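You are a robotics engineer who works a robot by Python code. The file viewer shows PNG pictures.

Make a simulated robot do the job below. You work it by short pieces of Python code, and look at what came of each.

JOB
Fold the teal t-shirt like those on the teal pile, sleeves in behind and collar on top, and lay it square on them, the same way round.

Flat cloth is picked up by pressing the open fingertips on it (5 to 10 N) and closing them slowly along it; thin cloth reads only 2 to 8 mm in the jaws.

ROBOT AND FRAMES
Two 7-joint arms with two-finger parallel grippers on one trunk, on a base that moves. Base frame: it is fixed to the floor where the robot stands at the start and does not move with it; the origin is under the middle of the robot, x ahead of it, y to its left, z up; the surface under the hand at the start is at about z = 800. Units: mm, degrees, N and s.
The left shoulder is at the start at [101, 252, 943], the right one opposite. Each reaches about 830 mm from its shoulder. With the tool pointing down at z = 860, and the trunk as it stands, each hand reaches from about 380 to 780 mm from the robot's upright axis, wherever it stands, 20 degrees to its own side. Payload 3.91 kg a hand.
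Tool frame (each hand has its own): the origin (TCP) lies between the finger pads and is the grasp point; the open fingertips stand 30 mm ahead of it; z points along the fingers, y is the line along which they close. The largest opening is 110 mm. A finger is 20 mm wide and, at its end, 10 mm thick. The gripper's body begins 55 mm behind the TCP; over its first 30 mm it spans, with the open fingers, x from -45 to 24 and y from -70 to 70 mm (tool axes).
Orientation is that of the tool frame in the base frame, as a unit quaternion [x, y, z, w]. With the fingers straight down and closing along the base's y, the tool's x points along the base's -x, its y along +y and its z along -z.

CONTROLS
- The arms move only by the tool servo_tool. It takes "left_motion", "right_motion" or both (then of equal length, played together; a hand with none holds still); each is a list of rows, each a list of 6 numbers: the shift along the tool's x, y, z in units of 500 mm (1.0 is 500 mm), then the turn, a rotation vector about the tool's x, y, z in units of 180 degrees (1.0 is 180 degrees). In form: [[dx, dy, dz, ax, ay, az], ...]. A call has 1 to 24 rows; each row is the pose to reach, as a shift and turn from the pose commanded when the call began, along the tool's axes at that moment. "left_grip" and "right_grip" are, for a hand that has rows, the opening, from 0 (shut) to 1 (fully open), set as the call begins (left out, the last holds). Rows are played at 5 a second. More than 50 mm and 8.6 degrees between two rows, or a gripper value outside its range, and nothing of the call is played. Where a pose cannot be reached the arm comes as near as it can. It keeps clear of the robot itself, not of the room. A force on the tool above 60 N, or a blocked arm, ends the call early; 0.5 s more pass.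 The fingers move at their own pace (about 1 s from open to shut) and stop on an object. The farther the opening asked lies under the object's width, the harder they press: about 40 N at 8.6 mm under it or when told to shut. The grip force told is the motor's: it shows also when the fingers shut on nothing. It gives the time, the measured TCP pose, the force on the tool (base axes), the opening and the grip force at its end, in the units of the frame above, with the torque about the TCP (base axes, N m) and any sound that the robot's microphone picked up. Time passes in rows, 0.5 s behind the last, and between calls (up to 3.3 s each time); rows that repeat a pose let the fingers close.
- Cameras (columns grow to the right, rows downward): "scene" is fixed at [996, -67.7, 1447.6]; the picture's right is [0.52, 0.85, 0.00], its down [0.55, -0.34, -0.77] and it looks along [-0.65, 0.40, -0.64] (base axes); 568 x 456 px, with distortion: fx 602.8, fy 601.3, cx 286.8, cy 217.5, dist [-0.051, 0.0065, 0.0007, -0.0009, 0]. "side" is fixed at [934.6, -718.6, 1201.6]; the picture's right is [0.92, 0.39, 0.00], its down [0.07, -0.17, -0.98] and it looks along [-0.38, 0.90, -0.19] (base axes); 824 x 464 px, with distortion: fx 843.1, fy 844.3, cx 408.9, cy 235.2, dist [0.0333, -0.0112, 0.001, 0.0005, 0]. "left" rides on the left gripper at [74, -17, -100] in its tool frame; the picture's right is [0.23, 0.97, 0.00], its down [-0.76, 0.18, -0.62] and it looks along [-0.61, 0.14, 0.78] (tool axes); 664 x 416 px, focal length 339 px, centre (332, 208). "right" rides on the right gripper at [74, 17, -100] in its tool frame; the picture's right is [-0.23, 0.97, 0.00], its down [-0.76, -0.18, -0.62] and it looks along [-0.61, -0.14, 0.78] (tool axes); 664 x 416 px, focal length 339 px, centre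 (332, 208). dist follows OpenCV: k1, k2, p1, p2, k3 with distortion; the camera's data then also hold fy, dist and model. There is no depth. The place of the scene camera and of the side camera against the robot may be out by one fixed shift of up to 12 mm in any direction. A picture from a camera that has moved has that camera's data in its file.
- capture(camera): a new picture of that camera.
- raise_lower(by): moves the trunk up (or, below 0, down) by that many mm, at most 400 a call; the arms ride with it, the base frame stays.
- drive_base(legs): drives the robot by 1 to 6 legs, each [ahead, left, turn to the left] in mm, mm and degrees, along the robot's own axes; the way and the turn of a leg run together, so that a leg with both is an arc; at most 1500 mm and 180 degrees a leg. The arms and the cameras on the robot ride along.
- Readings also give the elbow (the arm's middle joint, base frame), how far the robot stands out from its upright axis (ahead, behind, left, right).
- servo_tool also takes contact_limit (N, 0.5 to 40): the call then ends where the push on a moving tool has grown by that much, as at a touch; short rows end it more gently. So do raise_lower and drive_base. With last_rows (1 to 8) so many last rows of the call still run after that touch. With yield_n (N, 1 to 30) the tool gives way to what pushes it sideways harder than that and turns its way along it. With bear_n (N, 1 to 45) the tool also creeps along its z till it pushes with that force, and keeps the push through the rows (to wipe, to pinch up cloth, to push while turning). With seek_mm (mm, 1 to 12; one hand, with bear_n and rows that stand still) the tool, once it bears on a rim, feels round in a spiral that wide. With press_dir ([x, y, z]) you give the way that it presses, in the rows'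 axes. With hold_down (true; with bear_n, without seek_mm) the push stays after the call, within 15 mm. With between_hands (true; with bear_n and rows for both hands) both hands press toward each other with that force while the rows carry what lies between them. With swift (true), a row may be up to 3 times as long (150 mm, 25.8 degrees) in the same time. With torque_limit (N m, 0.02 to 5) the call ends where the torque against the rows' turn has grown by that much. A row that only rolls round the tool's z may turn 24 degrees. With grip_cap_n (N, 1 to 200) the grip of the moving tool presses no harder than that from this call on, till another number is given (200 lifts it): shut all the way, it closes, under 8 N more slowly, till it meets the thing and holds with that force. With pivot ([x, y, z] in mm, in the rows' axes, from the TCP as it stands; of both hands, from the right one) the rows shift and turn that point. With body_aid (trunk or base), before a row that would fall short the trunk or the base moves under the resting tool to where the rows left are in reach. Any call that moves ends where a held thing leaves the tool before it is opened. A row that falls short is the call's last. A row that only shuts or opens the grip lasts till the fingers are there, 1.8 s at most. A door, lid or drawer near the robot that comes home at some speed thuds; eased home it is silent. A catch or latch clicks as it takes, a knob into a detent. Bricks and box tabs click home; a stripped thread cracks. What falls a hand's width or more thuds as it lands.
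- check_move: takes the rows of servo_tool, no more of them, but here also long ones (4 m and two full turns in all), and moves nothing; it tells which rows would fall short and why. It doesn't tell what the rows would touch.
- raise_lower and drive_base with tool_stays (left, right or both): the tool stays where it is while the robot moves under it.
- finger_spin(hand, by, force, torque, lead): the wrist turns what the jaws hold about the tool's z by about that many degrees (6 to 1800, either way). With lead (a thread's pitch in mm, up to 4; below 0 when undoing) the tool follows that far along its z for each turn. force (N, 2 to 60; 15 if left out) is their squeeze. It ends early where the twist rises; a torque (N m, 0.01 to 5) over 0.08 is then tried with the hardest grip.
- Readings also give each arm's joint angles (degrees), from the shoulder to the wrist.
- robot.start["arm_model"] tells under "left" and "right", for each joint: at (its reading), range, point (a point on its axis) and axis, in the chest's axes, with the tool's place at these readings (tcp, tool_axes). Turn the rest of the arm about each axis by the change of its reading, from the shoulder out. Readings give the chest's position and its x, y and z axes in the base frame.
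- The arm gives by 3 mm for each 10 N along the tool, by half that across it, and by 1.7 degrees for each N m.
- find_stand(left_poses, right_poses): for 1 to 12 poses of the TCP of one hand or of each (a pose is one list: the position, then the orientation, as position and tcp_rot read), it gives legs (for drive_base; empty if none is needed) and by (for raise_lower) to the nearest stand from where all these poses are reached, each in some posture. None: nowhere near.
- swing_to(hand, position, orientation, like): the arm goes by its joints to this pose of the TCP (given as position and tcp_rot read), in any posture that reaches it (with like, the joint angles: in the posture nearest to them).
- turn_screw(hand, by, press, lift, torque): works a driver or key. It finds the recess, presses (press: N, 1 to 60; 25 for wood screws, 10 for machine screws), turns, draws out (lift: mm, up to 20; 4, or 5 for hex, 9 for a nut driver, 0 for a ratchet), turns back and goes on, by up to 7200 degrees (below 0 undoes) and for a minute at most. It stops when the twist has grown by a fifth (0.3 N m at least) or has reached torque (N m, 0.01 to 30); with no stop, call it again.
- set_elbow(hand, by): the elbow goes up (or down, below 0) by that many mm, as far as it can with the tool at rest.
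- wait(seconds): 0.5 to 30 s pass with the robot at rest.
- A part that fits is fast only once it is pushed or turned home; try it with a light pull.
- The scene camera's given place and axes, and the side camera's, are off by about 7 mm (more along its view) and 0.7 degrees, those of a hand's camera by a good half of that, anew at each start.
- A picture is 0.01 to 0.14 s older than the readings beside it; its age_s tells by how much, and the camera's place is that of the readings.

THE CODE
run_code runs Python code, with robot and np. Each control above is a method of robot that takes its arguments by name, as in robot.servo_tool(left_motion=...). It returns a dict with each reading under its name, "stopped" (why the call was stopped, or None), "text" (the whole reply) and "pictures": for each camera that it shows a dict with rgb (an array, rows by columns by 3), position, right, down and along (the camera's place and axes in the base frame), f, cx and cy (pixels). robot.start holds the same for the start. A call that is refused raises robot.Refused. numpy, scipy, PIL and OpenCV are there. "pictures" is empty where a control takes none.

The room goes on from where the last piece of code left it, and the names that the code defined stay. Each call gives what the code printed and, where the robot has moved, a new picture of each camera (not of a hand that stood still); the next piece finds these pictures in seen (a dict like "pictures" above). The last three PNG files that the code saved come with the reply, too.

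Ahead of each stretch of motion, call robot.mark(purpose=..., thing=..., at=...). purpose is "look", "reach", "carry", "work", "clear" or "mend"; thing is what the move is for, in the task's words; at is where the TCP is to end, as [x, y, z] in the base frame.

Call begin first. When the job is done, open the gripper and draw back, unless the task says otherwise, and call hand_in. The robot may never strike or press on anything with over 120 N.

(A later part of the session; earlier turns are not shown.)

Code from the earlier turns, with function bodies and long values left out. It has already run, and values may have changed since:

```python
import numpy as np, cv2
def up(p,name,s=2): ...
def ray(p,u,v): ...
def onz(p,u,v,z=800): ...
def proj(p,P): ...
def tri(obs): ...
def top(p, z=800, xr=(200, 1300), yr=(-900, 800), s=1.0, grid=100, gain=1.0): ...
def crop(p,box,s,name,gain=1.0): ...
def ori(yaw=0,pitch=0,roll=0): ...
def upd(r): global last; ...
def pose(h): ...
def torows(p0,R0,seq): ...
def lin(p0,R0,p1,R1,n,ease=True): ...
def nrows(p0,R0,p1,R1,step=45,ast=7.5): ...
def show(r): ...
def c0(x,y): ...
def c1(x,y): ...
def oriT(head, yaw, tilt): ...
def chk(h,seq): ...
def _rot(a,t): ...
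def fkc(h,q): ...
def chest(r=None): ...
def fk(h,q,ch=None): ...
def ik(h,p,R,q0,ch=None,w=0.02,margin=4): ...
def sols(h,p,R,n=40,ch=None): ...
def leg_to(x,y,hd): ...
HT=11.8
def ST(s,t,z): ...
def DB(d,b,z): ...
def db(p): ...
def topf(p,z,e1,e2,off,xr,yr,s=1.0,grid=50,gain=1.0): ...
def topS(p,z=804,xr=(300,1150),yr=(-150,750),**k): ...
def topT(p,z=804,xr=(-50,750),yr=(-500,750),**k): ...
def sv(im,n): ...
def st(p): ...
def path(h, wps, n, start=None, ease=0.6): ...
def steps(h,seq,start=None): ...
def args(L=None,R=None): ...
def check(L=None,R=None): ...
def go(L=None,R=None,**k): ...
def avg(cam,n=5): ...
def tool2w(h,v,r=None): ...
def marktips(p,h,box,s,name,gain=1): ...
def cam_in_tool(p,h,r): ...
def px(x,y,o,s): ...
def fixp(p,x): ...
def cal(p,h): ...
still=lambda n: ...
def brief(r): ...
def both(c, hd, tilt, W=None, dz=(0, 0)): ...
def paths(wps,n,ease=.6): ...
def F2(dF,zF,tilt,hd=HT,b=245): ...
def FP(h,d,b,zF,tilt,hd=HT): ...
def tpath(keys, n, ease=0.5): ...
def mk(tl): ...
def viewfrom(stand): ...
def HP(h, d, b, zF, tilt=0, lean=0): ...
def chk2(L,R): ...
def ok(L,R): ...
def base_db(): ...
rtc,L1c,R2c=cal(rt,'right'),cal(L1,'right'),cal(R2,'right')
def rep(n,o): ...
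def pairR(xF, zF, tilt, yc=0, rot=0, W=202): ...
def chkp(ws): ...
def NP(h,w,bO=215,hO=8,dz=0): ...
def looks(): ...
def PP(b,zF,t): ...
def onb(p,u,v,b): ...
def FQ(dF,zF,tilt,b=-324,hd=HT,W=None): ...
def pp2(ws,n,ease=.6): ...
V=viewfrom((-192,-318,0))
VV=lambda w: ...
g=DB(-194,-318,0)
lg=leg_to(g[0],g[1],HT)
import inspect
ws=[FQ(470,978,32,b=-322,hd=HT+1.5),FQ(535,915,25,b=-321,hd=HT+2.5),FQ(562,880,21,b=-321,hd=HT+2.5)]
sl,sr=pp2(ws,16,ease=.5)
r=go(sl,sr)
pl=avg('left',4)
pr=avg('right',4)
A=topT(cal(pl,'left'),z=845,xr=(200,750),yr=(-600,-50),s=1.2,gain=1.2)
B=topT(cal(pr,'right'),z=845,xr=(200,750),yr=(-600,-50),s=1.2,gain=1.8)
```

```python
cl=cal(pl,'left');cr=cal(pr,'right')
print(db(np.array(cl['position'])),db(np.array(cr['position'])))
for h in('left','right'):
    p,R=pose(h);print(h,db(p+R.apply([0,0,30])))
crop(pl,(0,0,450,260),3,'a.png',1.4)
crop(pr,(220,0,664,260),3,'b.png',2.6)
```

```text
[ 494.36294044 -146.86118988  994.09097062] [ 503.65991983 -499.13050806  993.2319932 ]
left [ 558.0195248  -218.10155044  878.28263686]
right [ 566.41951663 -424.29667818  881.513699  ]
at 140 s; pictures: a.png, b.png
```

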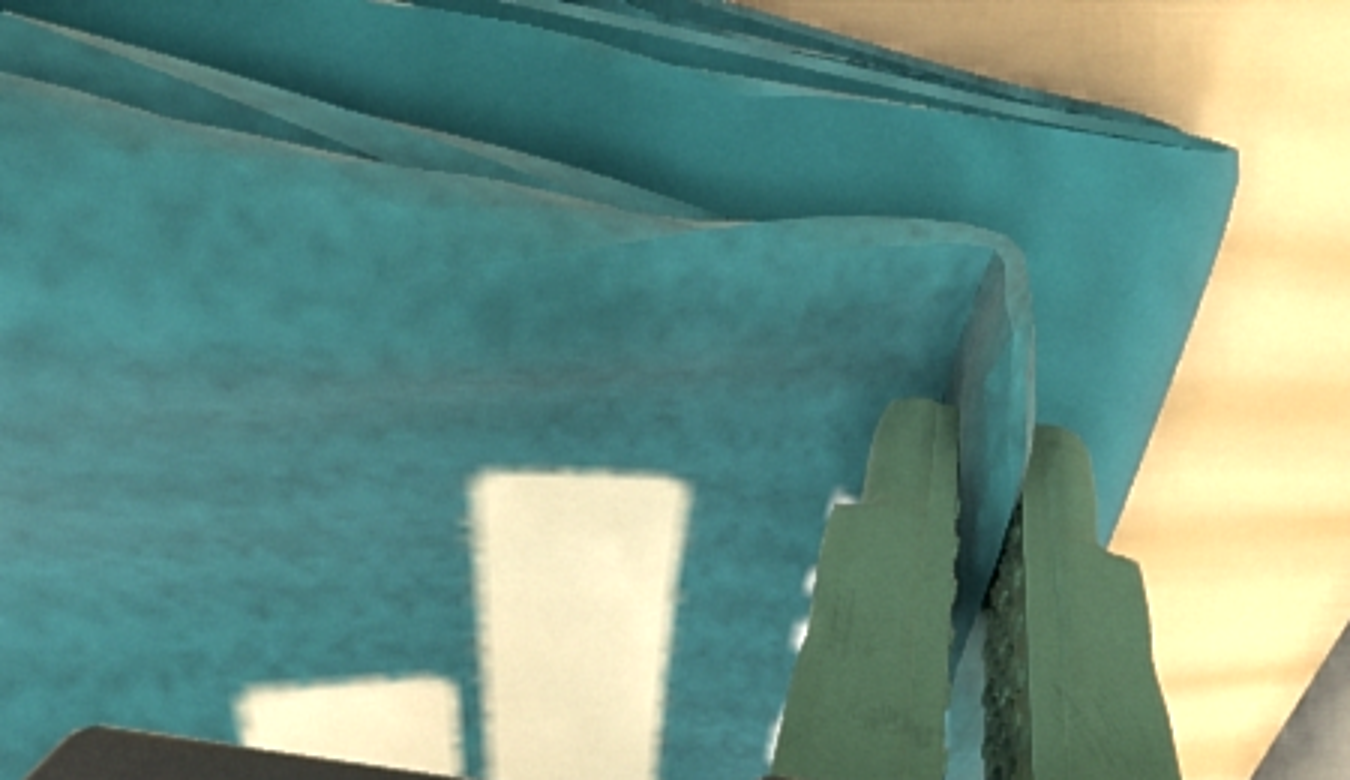

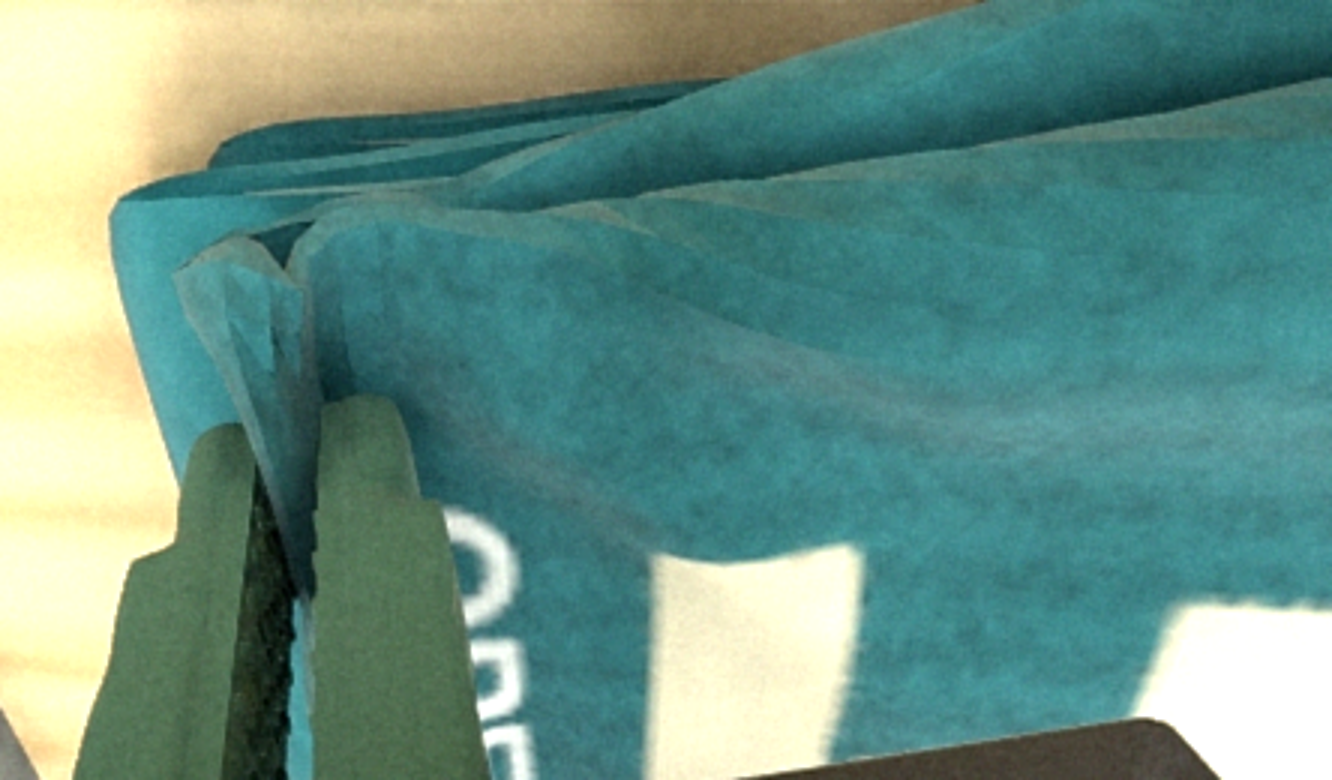

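```python
def q(p,u,v,z): return db(onz(p,u,v,z)).round(0)
print('L bundle corner',q(cl,337,80,874))
print('L top edge',[q(cl,u/3,v/3,z) for u,v,z in[(700,222,865),(380,160,857),(0,72,850)]])
print('L lower edge',[q(cl,u/3,v/3,z) for u,v,z in[(700,215,855),(350,118,842),(0,12,838)]])
print('L pile',[q(cl,u/3,v/3,z) for u,v,z in[(1237,150,826),(900,105,830),(400,0,830),(1110,540,826)]],[q(cl,u/3,v/3,z) for u,v,z in[(1170,125,803),(730,0,803)]])
print('R bundle corner',q(cr,330,68,876))
print('R top edge',[q(cr,220+u/3,v/3,z) for u,v,z in[(530,210,868),(900,157,860),(1330,78,852)]])
print('R lower edge',[q(cr,220+u/3,v/3,z) for u,v,z in[(470,180,860),(720,82,846),(980,0,840)]])
print('R pile',[q(cr,220+u/3,v/3,z) for u,v,z in[(115,205,828),(400,180,832),(180,480,828)]],[q(cr,220+u/3,v/3,z) for u,v,z in[(260,127,808),(720,80,808)]])
```

```text
L bundle corner [ 555. -185.  874.]
L top edge [array([ 518., -192.,  865.]), array([ 484., -193.,  857.]), array([ 450., -192.,  850.])]
L lower edge [array([ 520., -195.,  855.]), array([ 480., -194.,  842.]), array([ 448., -190.,  838.])]
L pile [array([ 620., -178.,  826.]), array([ 553., -182.,  830.]), array([ 486., -182.,  830.]), array([ 627., -267.,  826.])] [array([ 619., -181.,  803.]), array([ 531., -178.,  803.])]
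R bundle corner [ 557. -460.  876.]
R top edge [array([ 535., -455.,  868.]), array([ 495., -455.,  860.]), array([ 456., -457.,  852.])]
R lower edge [array([ 544., -456.,  860.]), array([ 515., -461.,  846.]), array([ 487., -466.,  840.])]
R pile [array([ 623., -447.,  828.]), array([ 564., -448.,  832.]), array([ 629., -386.,  828.])] [array([ 600., -453.,  808.]), array([ 518., -452.,  808.])]
at 140 s; pictures: none, as the robot has not moved
```

```python
ws=[FQ(580,864,20,b=-316,hd=HT+1.7),FQ(591,853,19.5,b=-314,hd=HT+1.2)]
sl,sr=pp2(ws,5,ease=.7)
t=chk2(sl,sr);print(t)
print(chkp([FQ(591,853,19.5,b=-314,hd=HT+1.2),FQ(615,851,27,b=-314,hd=HT+1.2),FQ(645,850,36,b=-314,hd=HT+1.2),FQ(650,880,40,b=-314,hd=HT+1.2)]))
if 'every row' in str(t):
    r=go(sl,sr,contact_limit=10)
    pl=avg('left',4);pr=avg('right',4);cl=cal(pl,'left');cr=cal(pr,'right')
    A=topT(cl,z=842,xr=(400,750),yr=(-450,-100),s=1.8,gain=1.2)
    B=topT(cr,z=842,xr=(400,750),yr=(-550,-200),s=1.8,gain=2.2)
    sv(np.hstack([A,B]),'c.png')
```

```text
every row is in reach
every row is in reach
stopped None t 141.9
left [994.7, -8.9, 880.4] [0.615, 0.77, 0.13, 0.107] F [-2.0, -1.5, 2.5] w 6.7 gf 28.9 q [137.7, -1.2, -79.9, 26.4, 76.2, -85.1, -62.0] el [635.8, 31.1, 997.0]
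right [1042.1, -209.4, 883.7] [0.772, -0.612, 0.107, -0.133] F [-1.8, 0.1, 1.6] w 6.6 gf 18.8 q [137.3, -3.2, -74.1, 21.8, 70.8, -85.4, -66.9] el [723.1, -380.0, 996.9]
[263.1, -271.1, 12.0] [345.2, -251.6, 953.3] [-200.0, 314.0]
at 142 s; pictures: scene, right, left, side, c.png
```

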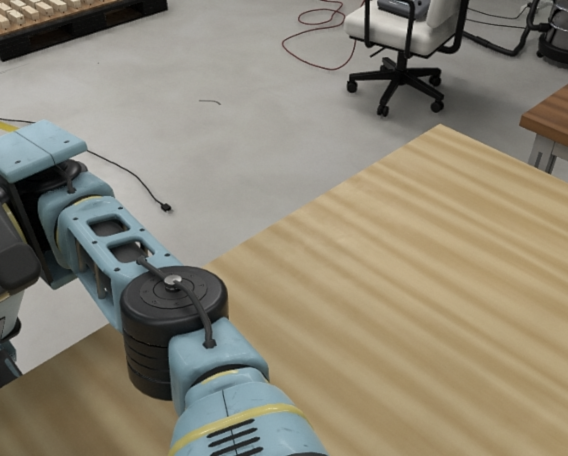

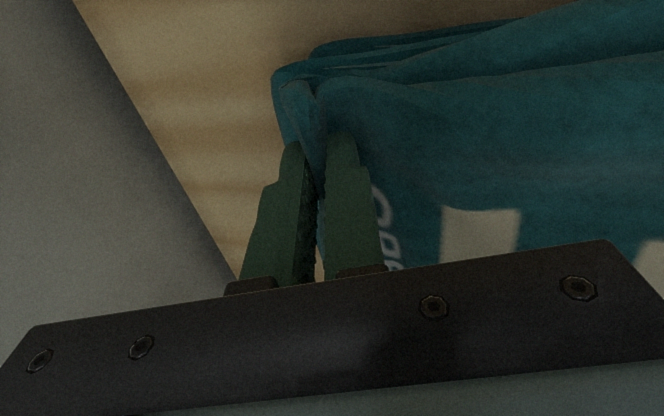

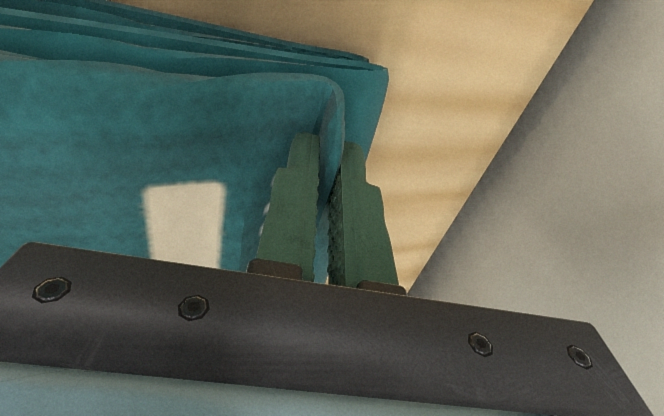

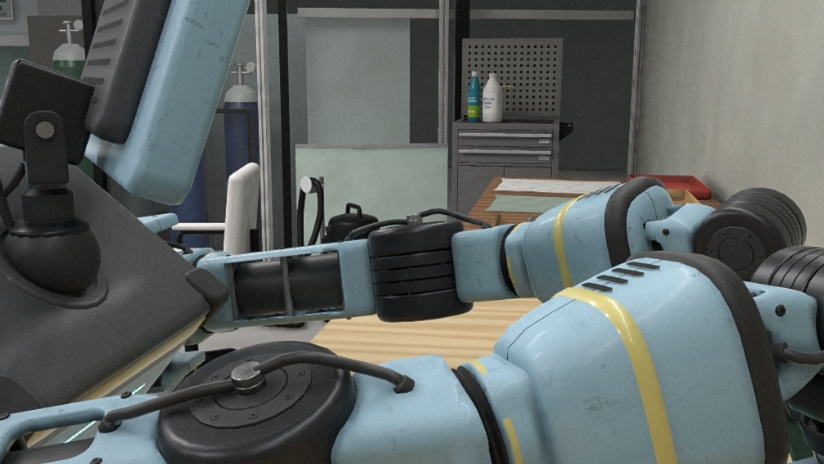

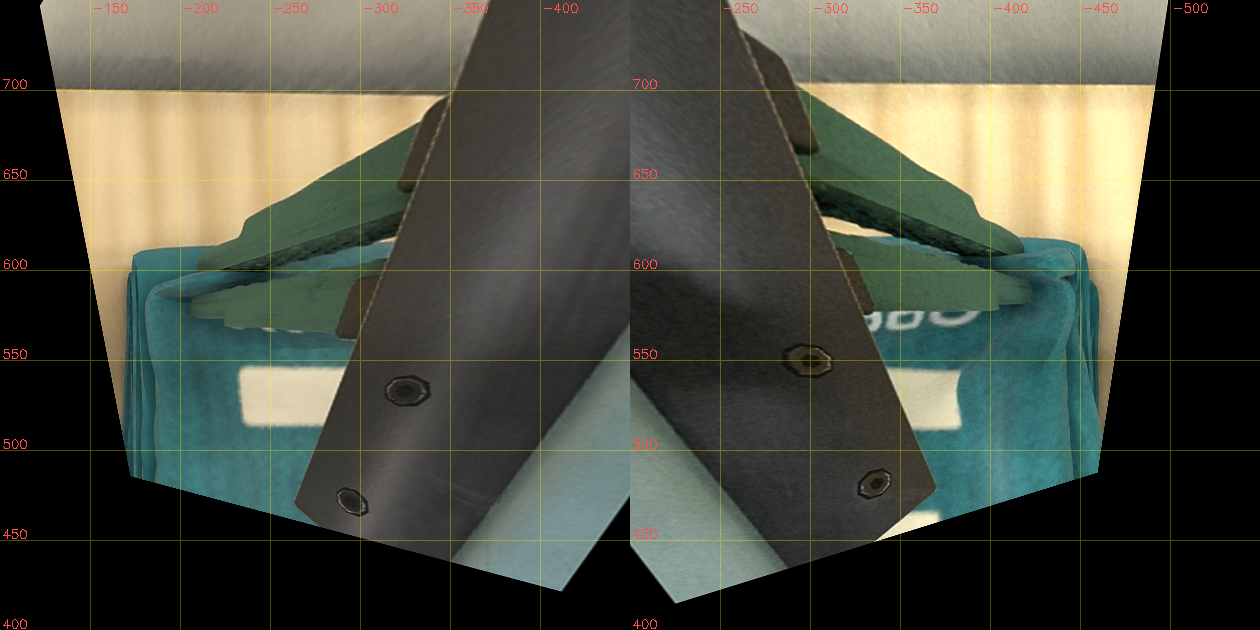

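```python
ws=[FQ(593,857,20.5,b=-314,hd=HT+1.2),FQ(595,859,21.5,b=-314,hd=HT+1.2),FQ(596,860,22,b=-314,hd=HT+1.2)]
robot.mark(purpose="clear",thing="folded teal t-shirt on the pile",at=[float(x) for x in ws[-1][1][0]])
r=go([w[0] for w in ws],[w[1] for w in ws],left_grip=.27,right_grip=.27)
pl=avg('left',4);pr=avg('right',4);cl=cal(pl,'left');cr=cal(pr,'right')
crop(pl,(100,0,500,280),3,'a.png',1.4)
crop(pr,(170,0,570,280),3,'b.png',2.6)
```

```text
stopped None t 143.1
left [1001.5, -4.9, 885.2] [0.609, 0.77, 0.151, 0.118] F [-0.5, -0.5, 0.2] w 29.8 gf 0.2 q [137.9, -0.2, -80.3, 28.3, 74.8, -83.2, -60.5] el [635.0, 37.0, 997.1]
right [1047.9, -207.5, 888.2] [0.77, -0.61, 0.116, -0.147] F [-0.7, -0.1, 0.0] w 29.6 gf 0.0 q [137.5, -3.1, -74.1, 21.9, 70.3, -83.8, -66.8] el [723.1, -381.0, 998.3]
[263.1, -271.1, 12.0] [345.7, -251.2, 953.2] [-200.0, 314.0]
at 143 s; pictures: scene, right, left, side, a.png, b.png
```

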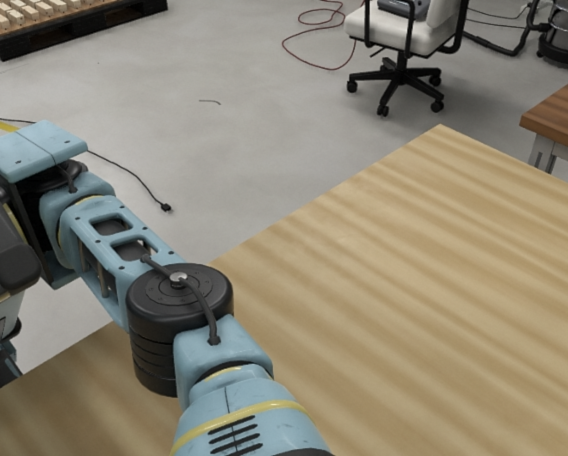

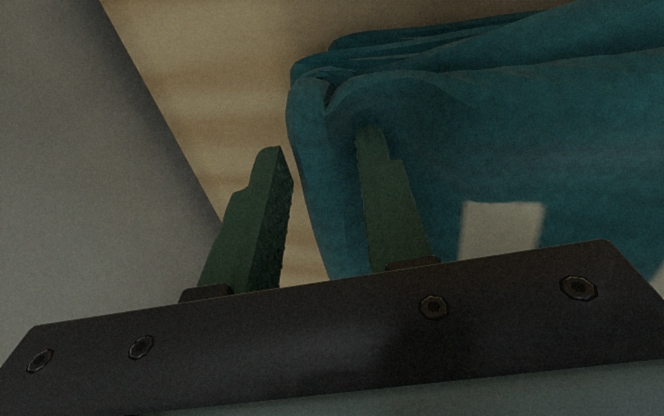

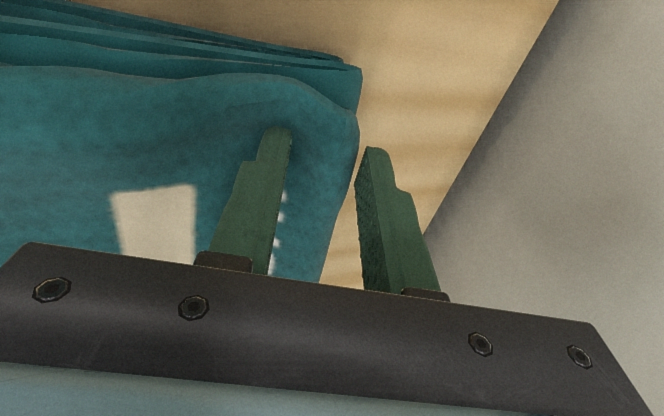

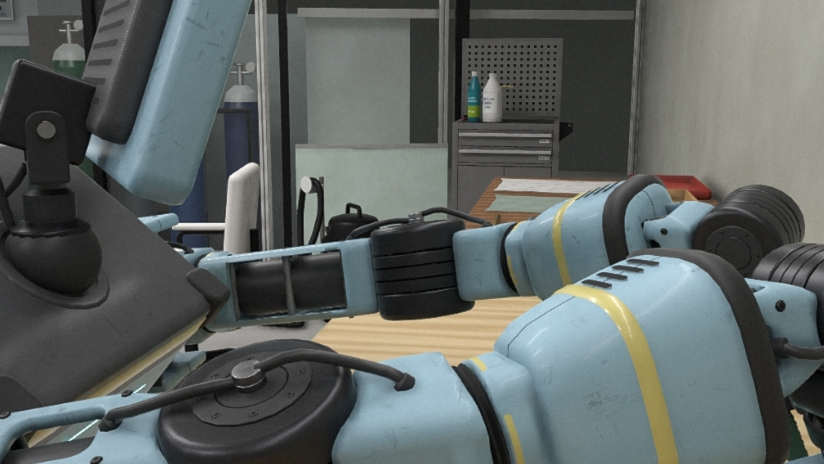

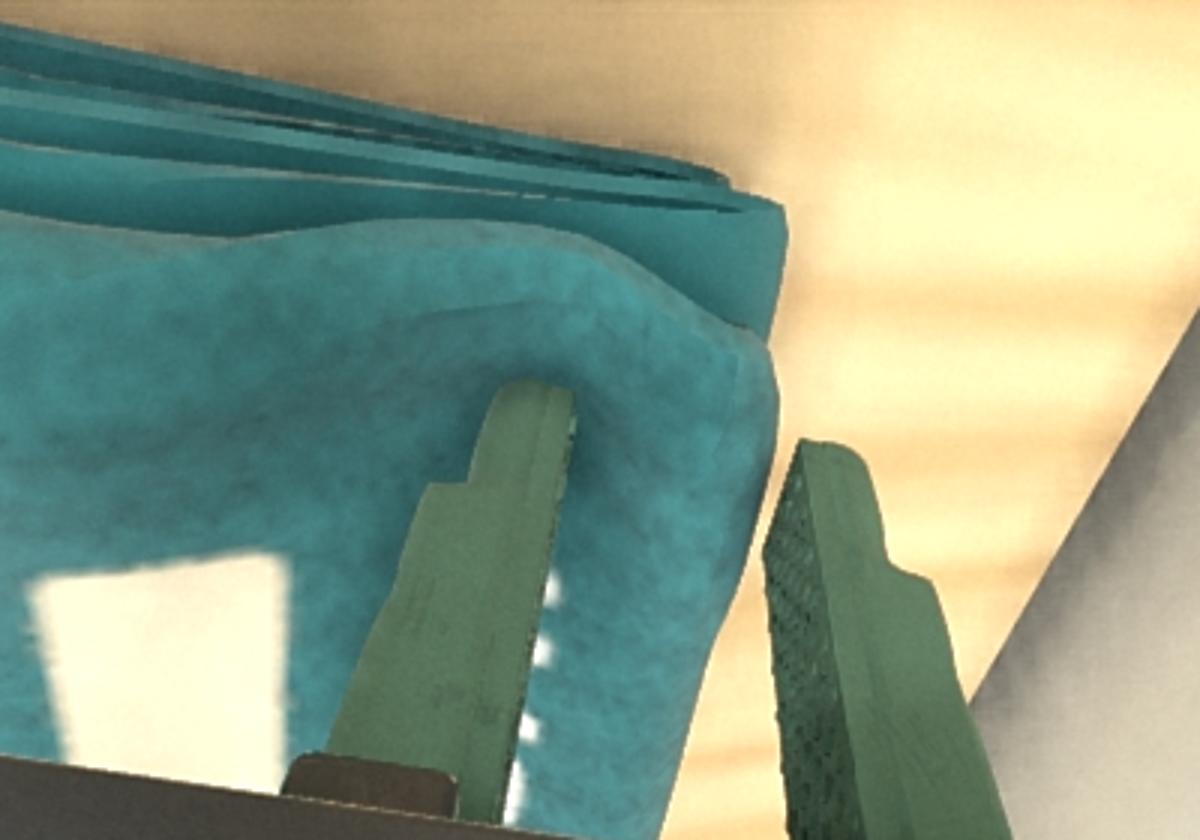

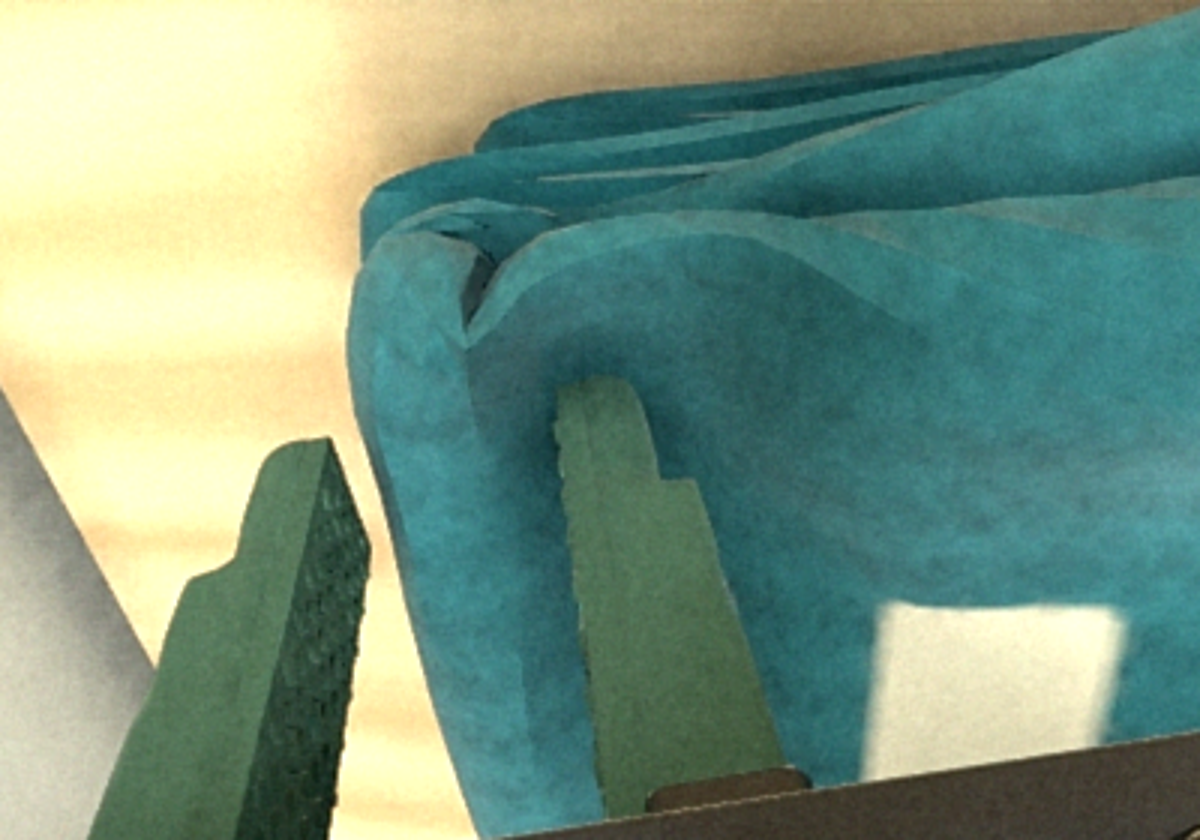

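```python
ws=[FQ(582,900,22,b=-314,hd=HT+1.2,W=210),FQ(480,1000,22,b=-316,hd=HT,W=280),FQ(365,1065,20,b=-318,hd=HT,W=350)]
sl,sr=pp2(ws,12,ease=.6)
t=chk2(sl,sr);print(t)
if 'every row' in str(t):
    robot.mark(purpose="clear",thing="folded teal t-shirt on the pile",at=[float(x) for x in ws[-1][1][0]])
    r=go(sl,sr,left_grip=.45,right_grip=.45)
    pl=avg('left',5);pr=avg('right',5);cl=cal(pl,'left');cr=cal(pr,'right')
    A=topT(cl,z=845,xr=(200,700),yr=(-530,-110),s=1.6,gain=1.2)
    B=topT(cr,z=845,xr=(200,700),yr=(-530,-110),s=1.6,gain=2.0)
    sv(np.hstack([A,B]),'c.png')
```

```text
every row is in reach
stopped None t 146.1
left [762.7, 13.8, 1091.7] [0.623, 0.762, 0.136, 0.11] F [0.0, -0.3, -0.2] w 49.8 gf 0.0 q [156.4, 29.8, -69.5, 85.6, 95.0, -114.3, -32.6] el [536.9, 192.2, 1088.9]
right [833.7, -329.0, 1093.9] [0.763, -0.622, 0.111, -0.137] F [-0.7, -0.4, -0.3] w 49.6 gf 0.1 q [157.3, 30.7, -70.4, 86.0, 95.7, -114.1, -32.0] el [697.9, -583.2, 1091.9]
[263.1, -271.1, 12.0] [346.0, -251.2, 953.0] [-200.0, 314.0]
at 146 s; pictures: scene, right, left, side, c.png
```

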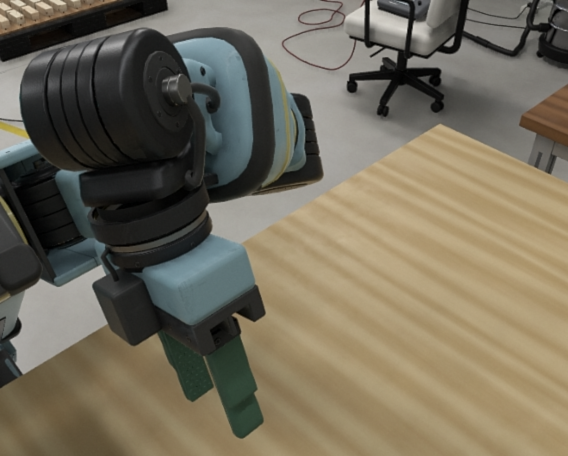

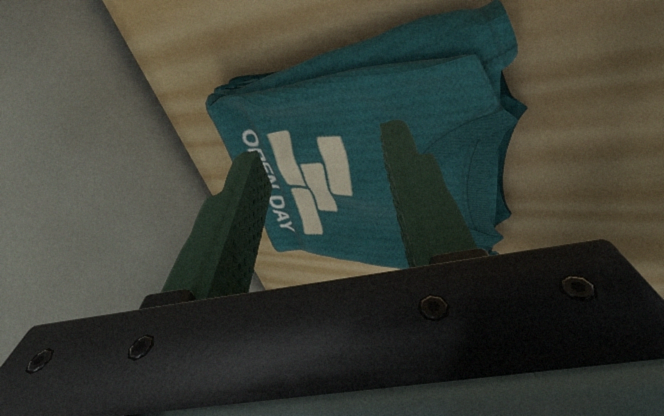

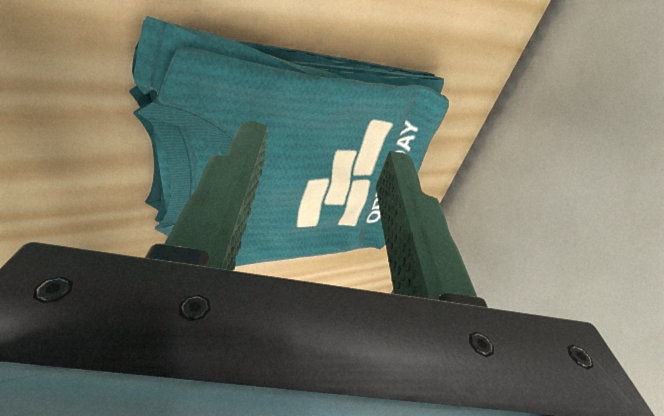

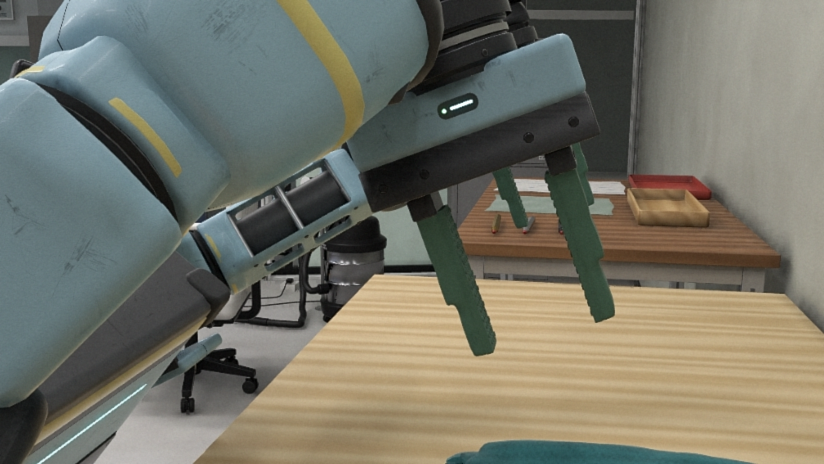

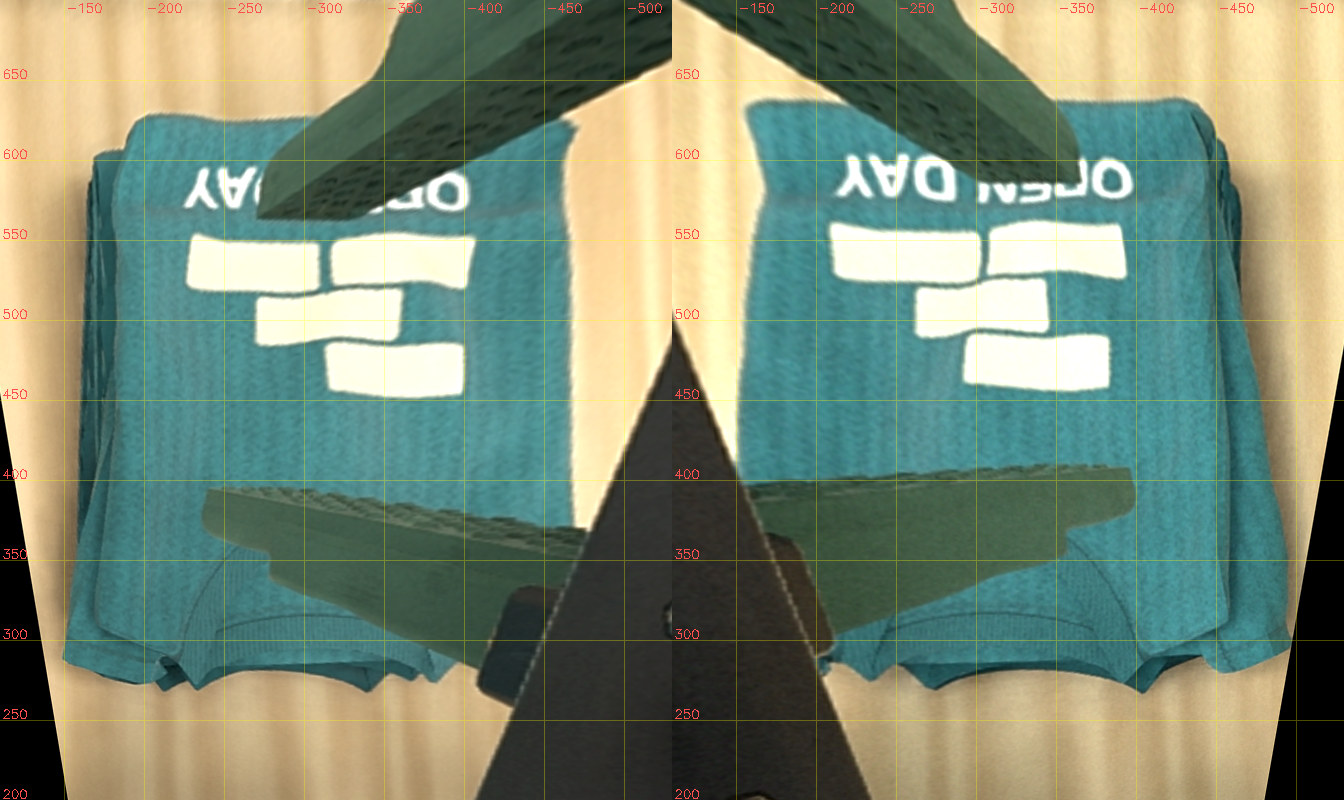

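```python
pl=avg('left',10);pr=avg('right',10);cl=cal(pl,'left');cr=cal(pr,'right')
PL1,PR1=cl,cr
crop(pl,(110,0,460,280),4,'a.png',1.4)
crop(pr,(190,0,540,280),4,'b.png',2.6)
ps=avg('side',5)
crop(ps,(400,400,824,464),3,'c.png',1.4)
print(db(np.array(cl['position'])),db(np.array(cr['position'])))
```

```text
[ 306.3901482   -68.1030411  1180.24356671] [ 300.34313688 -564.54052582 1178.76975753]
at 146 s; pictures: a.png, b.png, c.png
```

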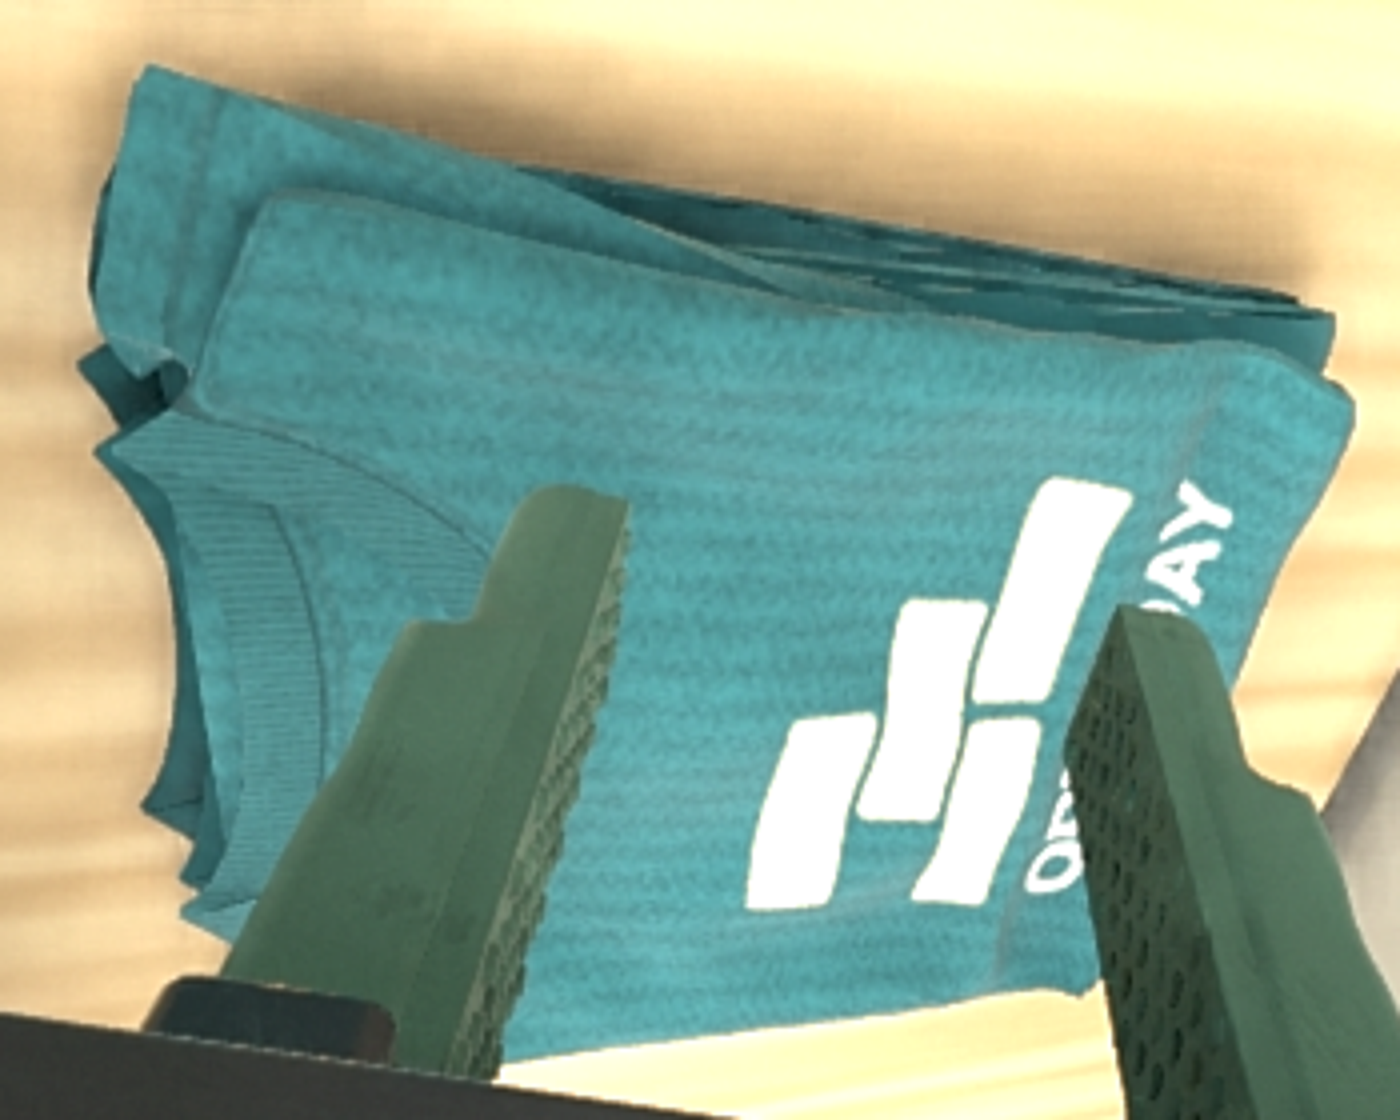

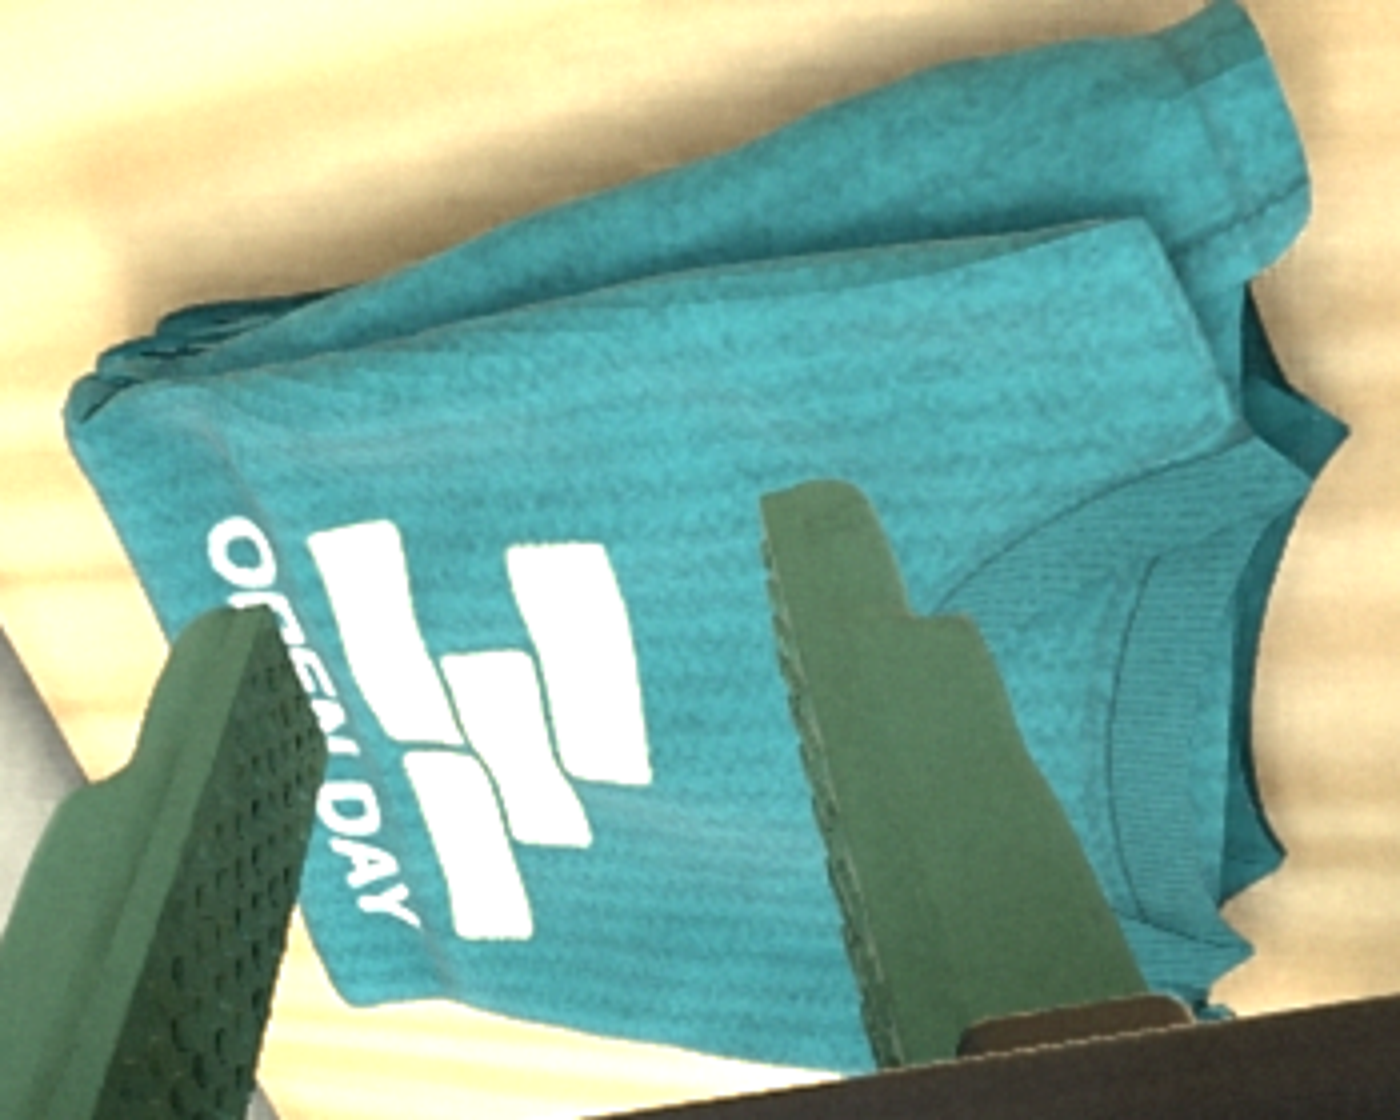

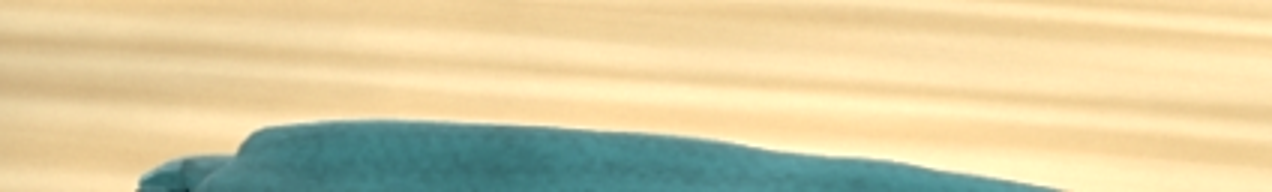

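```python
Lp=lambda u,v:(PL1,110+u/4-.5,v/4-.5)
Rp=lambda u,v:(PR1,190+u/4-.5,v/4-.5)
pairs={'A ln':((795,718),(652,783)),'A lf':((875,713),(565,772)),'A rn':((748,908),(603,542)),'A rf':((830,905),(508,546)),
'C l n':((1045,478),(532,938)),'C l f':((1132,492),(457,937)),'D r n':((912,898),(393,520)),'D r f':((982,903),(307,537)),
'tipL':((97,453),(1253,952)),'tipR':((182,912),(1312,480)),'pileTipR':((140,805),(1350,430)),'foldL':((1352,405),(350,1003)),'foldR':((1085,995),(70,400))}
for k,(a,b) in pairs.items():
    X,e=tri([Lp(*a),Rp(*b)]);print(k,db(X).round(0),e)
for nm,f,uv in[('hemL corner',Lp,(148,66)),('hemL near',Lp,(95,300)),('shoulderL',Lp,(272,198)),('pile L bottom',Lp,(520,167)),('pile L far',Lp,(1335,315)),('pile tipL',Lp,(78,365)),('hemR corner',Rp,(1235,0)),('hemR near',Rp,(1310,200)),('hemR mid',Rp,(930,70)),('hemR mid2',Rp,(520,220)),('shoulderR',Rp,(1143,222)),('pile R bottom',Rp,(190,305))]:
    print(nm,[db(onz(*f(*uv),z)).round(0)[:2].tolist() for z in(803,820,835,850,865)])
```

```text
A ln [ 452. -304.  859.] [array([1.3, 0.3]), array([ 1.2, -0.3])]
A lf [ 482. -306.  856.] [array([2.3, 0.7]), array([ 2.2, -0.6])]
A rn [ 452. -389.  855.] [array([0.9, 0.2]), array([ 1.1, -0.3])]
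A rf [ 482. -390.  856.] [array([0.6, 0.2]), array([ 0.8, -0.2])]
C l n [ 518. -223.  854.] [array([2.2, 0.7]), array([ 1.7, -0.6])]
C l f [ 548. -224.  858.] [array([2.6, 0.9]), array([ 2. , -0.8])]
D r n [ 520. -397.  849.] [array([1.5, 0.5]), array([ 1.9, -0.6])]
D r f [ 547. -397.  856.] [array([1.8, 0.7]), array([ 2.3, -0.8])]
tipL [ 272. -233.  845.] [array([3.3, 0.1]), array([2.4, 0.3])]
tipR [ 273. -388.  837.] [array([-0.3,  0. ]), array([-0.4, -0. ])]
pileTipR [ 262. -380.  794.] [array([ 0.1, -0. ]), array([ 0.1, -0. ])]
foldL [ 606. -188.  867.] [array([2.2, 0.8]), array([ 1.5, -0.7])]
foldR [ 608. -449.  863.] [array([1.3, 0.6]), array([ 1.9, -0.7])]
hemL corner [[286.0, -159.0], [287.0, -155.0], [288.0, -151.0], [289.0, -148.0], [289.0, -144.0]]
hemL near [[269.0, -213.0], [271.0, -207.0], [272.0, -201.0], [274.0, -195.0], [275.0, -190.0]]
shoulderL [[310.0, -185.0], [310.0, -179.0], [310.0, -175.0], [310.0, -170.0], [310.0, -165.0]]
pile L bottom [[368.0, -170.0], [366.0, -165.0], [363.0, -161.0], [361.0, -157.0], [358.0, -153.0]]
pile L far [[639.0, -181.0], [624.0, -176.0], [611.0, -172.0], [598.0, -167.0], [585.0, -163.0]]
pile tipL [[263.0, -230.0], [265.0, -223.0], [267.0, -217.0], [269.0, -210.0], [271.0, -204.0]]
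hemR corner [[296.0, -488.0], [296.0, -492.0], [296.0, -495.0], [297.0, -498.0], [297.0, -501.0]]
hemR near [[277.0, -443.0], [278.0, -449.0], [279.0, -454.0], [280.0, -458.0], [281.0, -463.0]]
hemR mid [[363.0, -485.0], [360.0, -489.0], [357.0, -492.0], [355.0, -495.0], [352.0, -498.0]]
hemR mid2 [[479.0, -465.0], [471.0, -469.0], [464.0, -473.0], [457.0, -477.0], [450.0, -481.0]]
shoulderR [[314.0, -443.0], [313.0, -448.0], [313.0, -453.0], [312.0, -458.0], [311.0, -463.0]]
pile R bottom [[603.0, -454.0], [590.0, -459.0], [577.0, -463.0], [565.0, -467.0], [553.0, -472.0]]
at 146 s; pictures: none, as the robot has not moved
```

```python
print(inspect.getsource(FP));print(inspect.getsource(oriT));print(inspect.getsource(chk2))
for tl in (30,40,50,60):
    ws=[FQ(255,880,tl,b=-322,W=285),FQ(293,838,tl,b=-322,W=285),FQ(293,842,tl,b=-312,W=175)]
    print(tl,chkp(ws))
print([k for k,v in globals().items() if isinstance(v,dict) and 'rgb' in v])
```

```text
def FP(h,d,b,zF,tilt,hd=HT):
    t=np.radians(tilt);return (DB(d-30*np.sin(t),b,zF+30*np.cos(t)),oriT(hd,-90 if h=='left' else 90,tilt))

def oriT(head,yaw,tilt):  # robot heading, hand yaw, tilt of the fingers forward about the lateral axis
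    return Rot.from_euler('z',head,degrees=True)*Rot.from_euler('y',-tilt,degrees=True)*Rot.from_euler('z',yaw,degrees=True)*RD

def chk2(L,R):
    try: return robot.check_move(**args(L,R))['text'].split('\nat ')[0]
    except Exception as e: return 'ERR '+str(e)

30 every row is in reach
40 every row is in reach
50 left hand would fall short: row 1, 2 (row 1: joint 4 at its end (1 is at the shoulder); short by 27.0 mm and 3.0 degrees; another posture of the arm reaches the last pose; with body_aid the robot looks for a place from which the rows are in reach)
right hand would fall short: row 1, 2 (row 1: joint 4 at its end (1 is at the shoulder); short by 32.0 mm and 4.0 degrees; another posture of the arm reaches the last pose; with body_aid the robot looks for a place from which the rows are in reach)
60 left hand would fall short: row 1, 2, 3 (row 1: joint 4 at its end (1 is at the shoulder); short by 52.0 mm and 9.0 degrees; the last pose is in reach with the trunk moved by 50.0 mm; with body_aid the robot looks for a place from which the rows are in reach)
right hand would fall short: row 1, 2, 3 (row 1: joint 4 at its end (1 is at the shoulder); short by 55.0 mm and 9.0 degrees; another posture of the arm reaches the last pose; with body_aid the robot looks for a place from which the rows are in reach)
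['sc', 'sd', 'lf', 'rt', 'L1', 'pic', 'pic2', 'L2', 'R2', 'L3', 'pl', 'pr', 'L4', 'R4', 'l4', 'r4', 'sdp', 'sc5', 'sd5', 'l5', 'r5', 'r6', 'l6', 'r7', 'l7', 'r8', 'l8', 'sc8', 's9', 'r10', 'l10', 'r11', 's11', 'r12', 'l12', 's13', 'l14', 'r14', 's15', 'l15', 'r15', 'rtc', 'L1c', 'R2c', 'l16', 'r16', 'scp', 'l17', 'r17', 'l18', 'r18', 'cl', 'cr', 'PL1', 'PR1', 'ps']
at 146 s; pictures: scene, side
```

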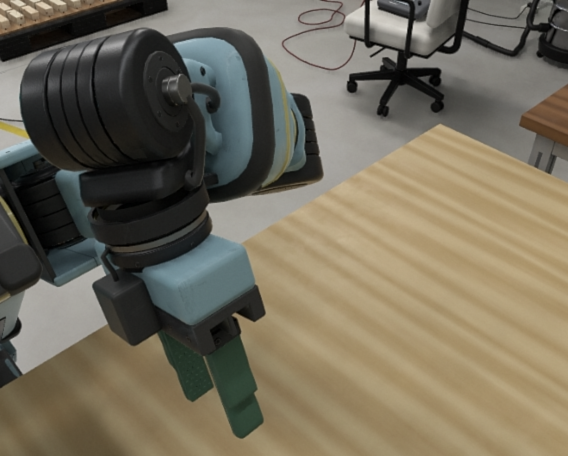

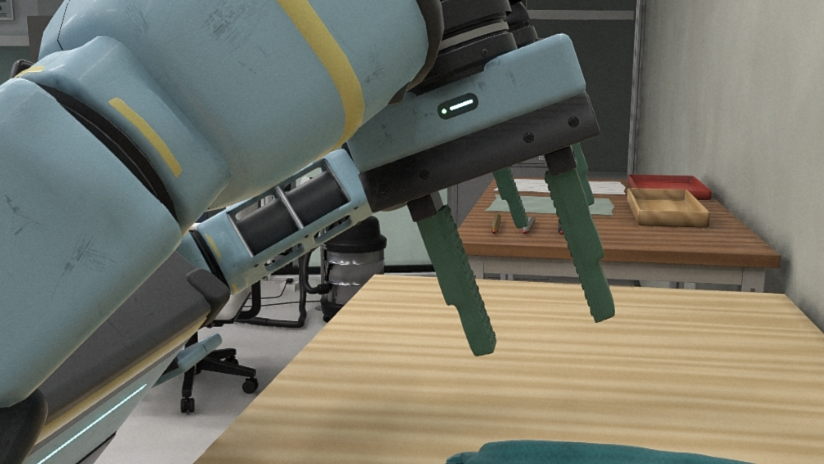

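```python
names=['R2c','r12','l12','l14','r14','l15','r15','l16','r16','l17','r17','l18']
ims=[]
for n in names:
    p=globals()[n];g=1.9 if n[0] in 'rR' else 1.2
    a=np.clip(p['rgb'].astype(float)*g,0,255).astype(np.uint8);a=cv2.resize(a,(498,312));cv2.putText(a,n,(5,20),0,.7,(255,0,0),2);ims.append(a)
sv(np.vstack([np.hstack(ims[i:i+3]) for i in range(0,12,3)]),'a.png')
sv(topT(R2c,z=830,xr=(200,700),yr=(-530,-110),s=1.6,gain=2.0),'b.png')
```

```text
at 146 s; pictures: a.png, b.png
```

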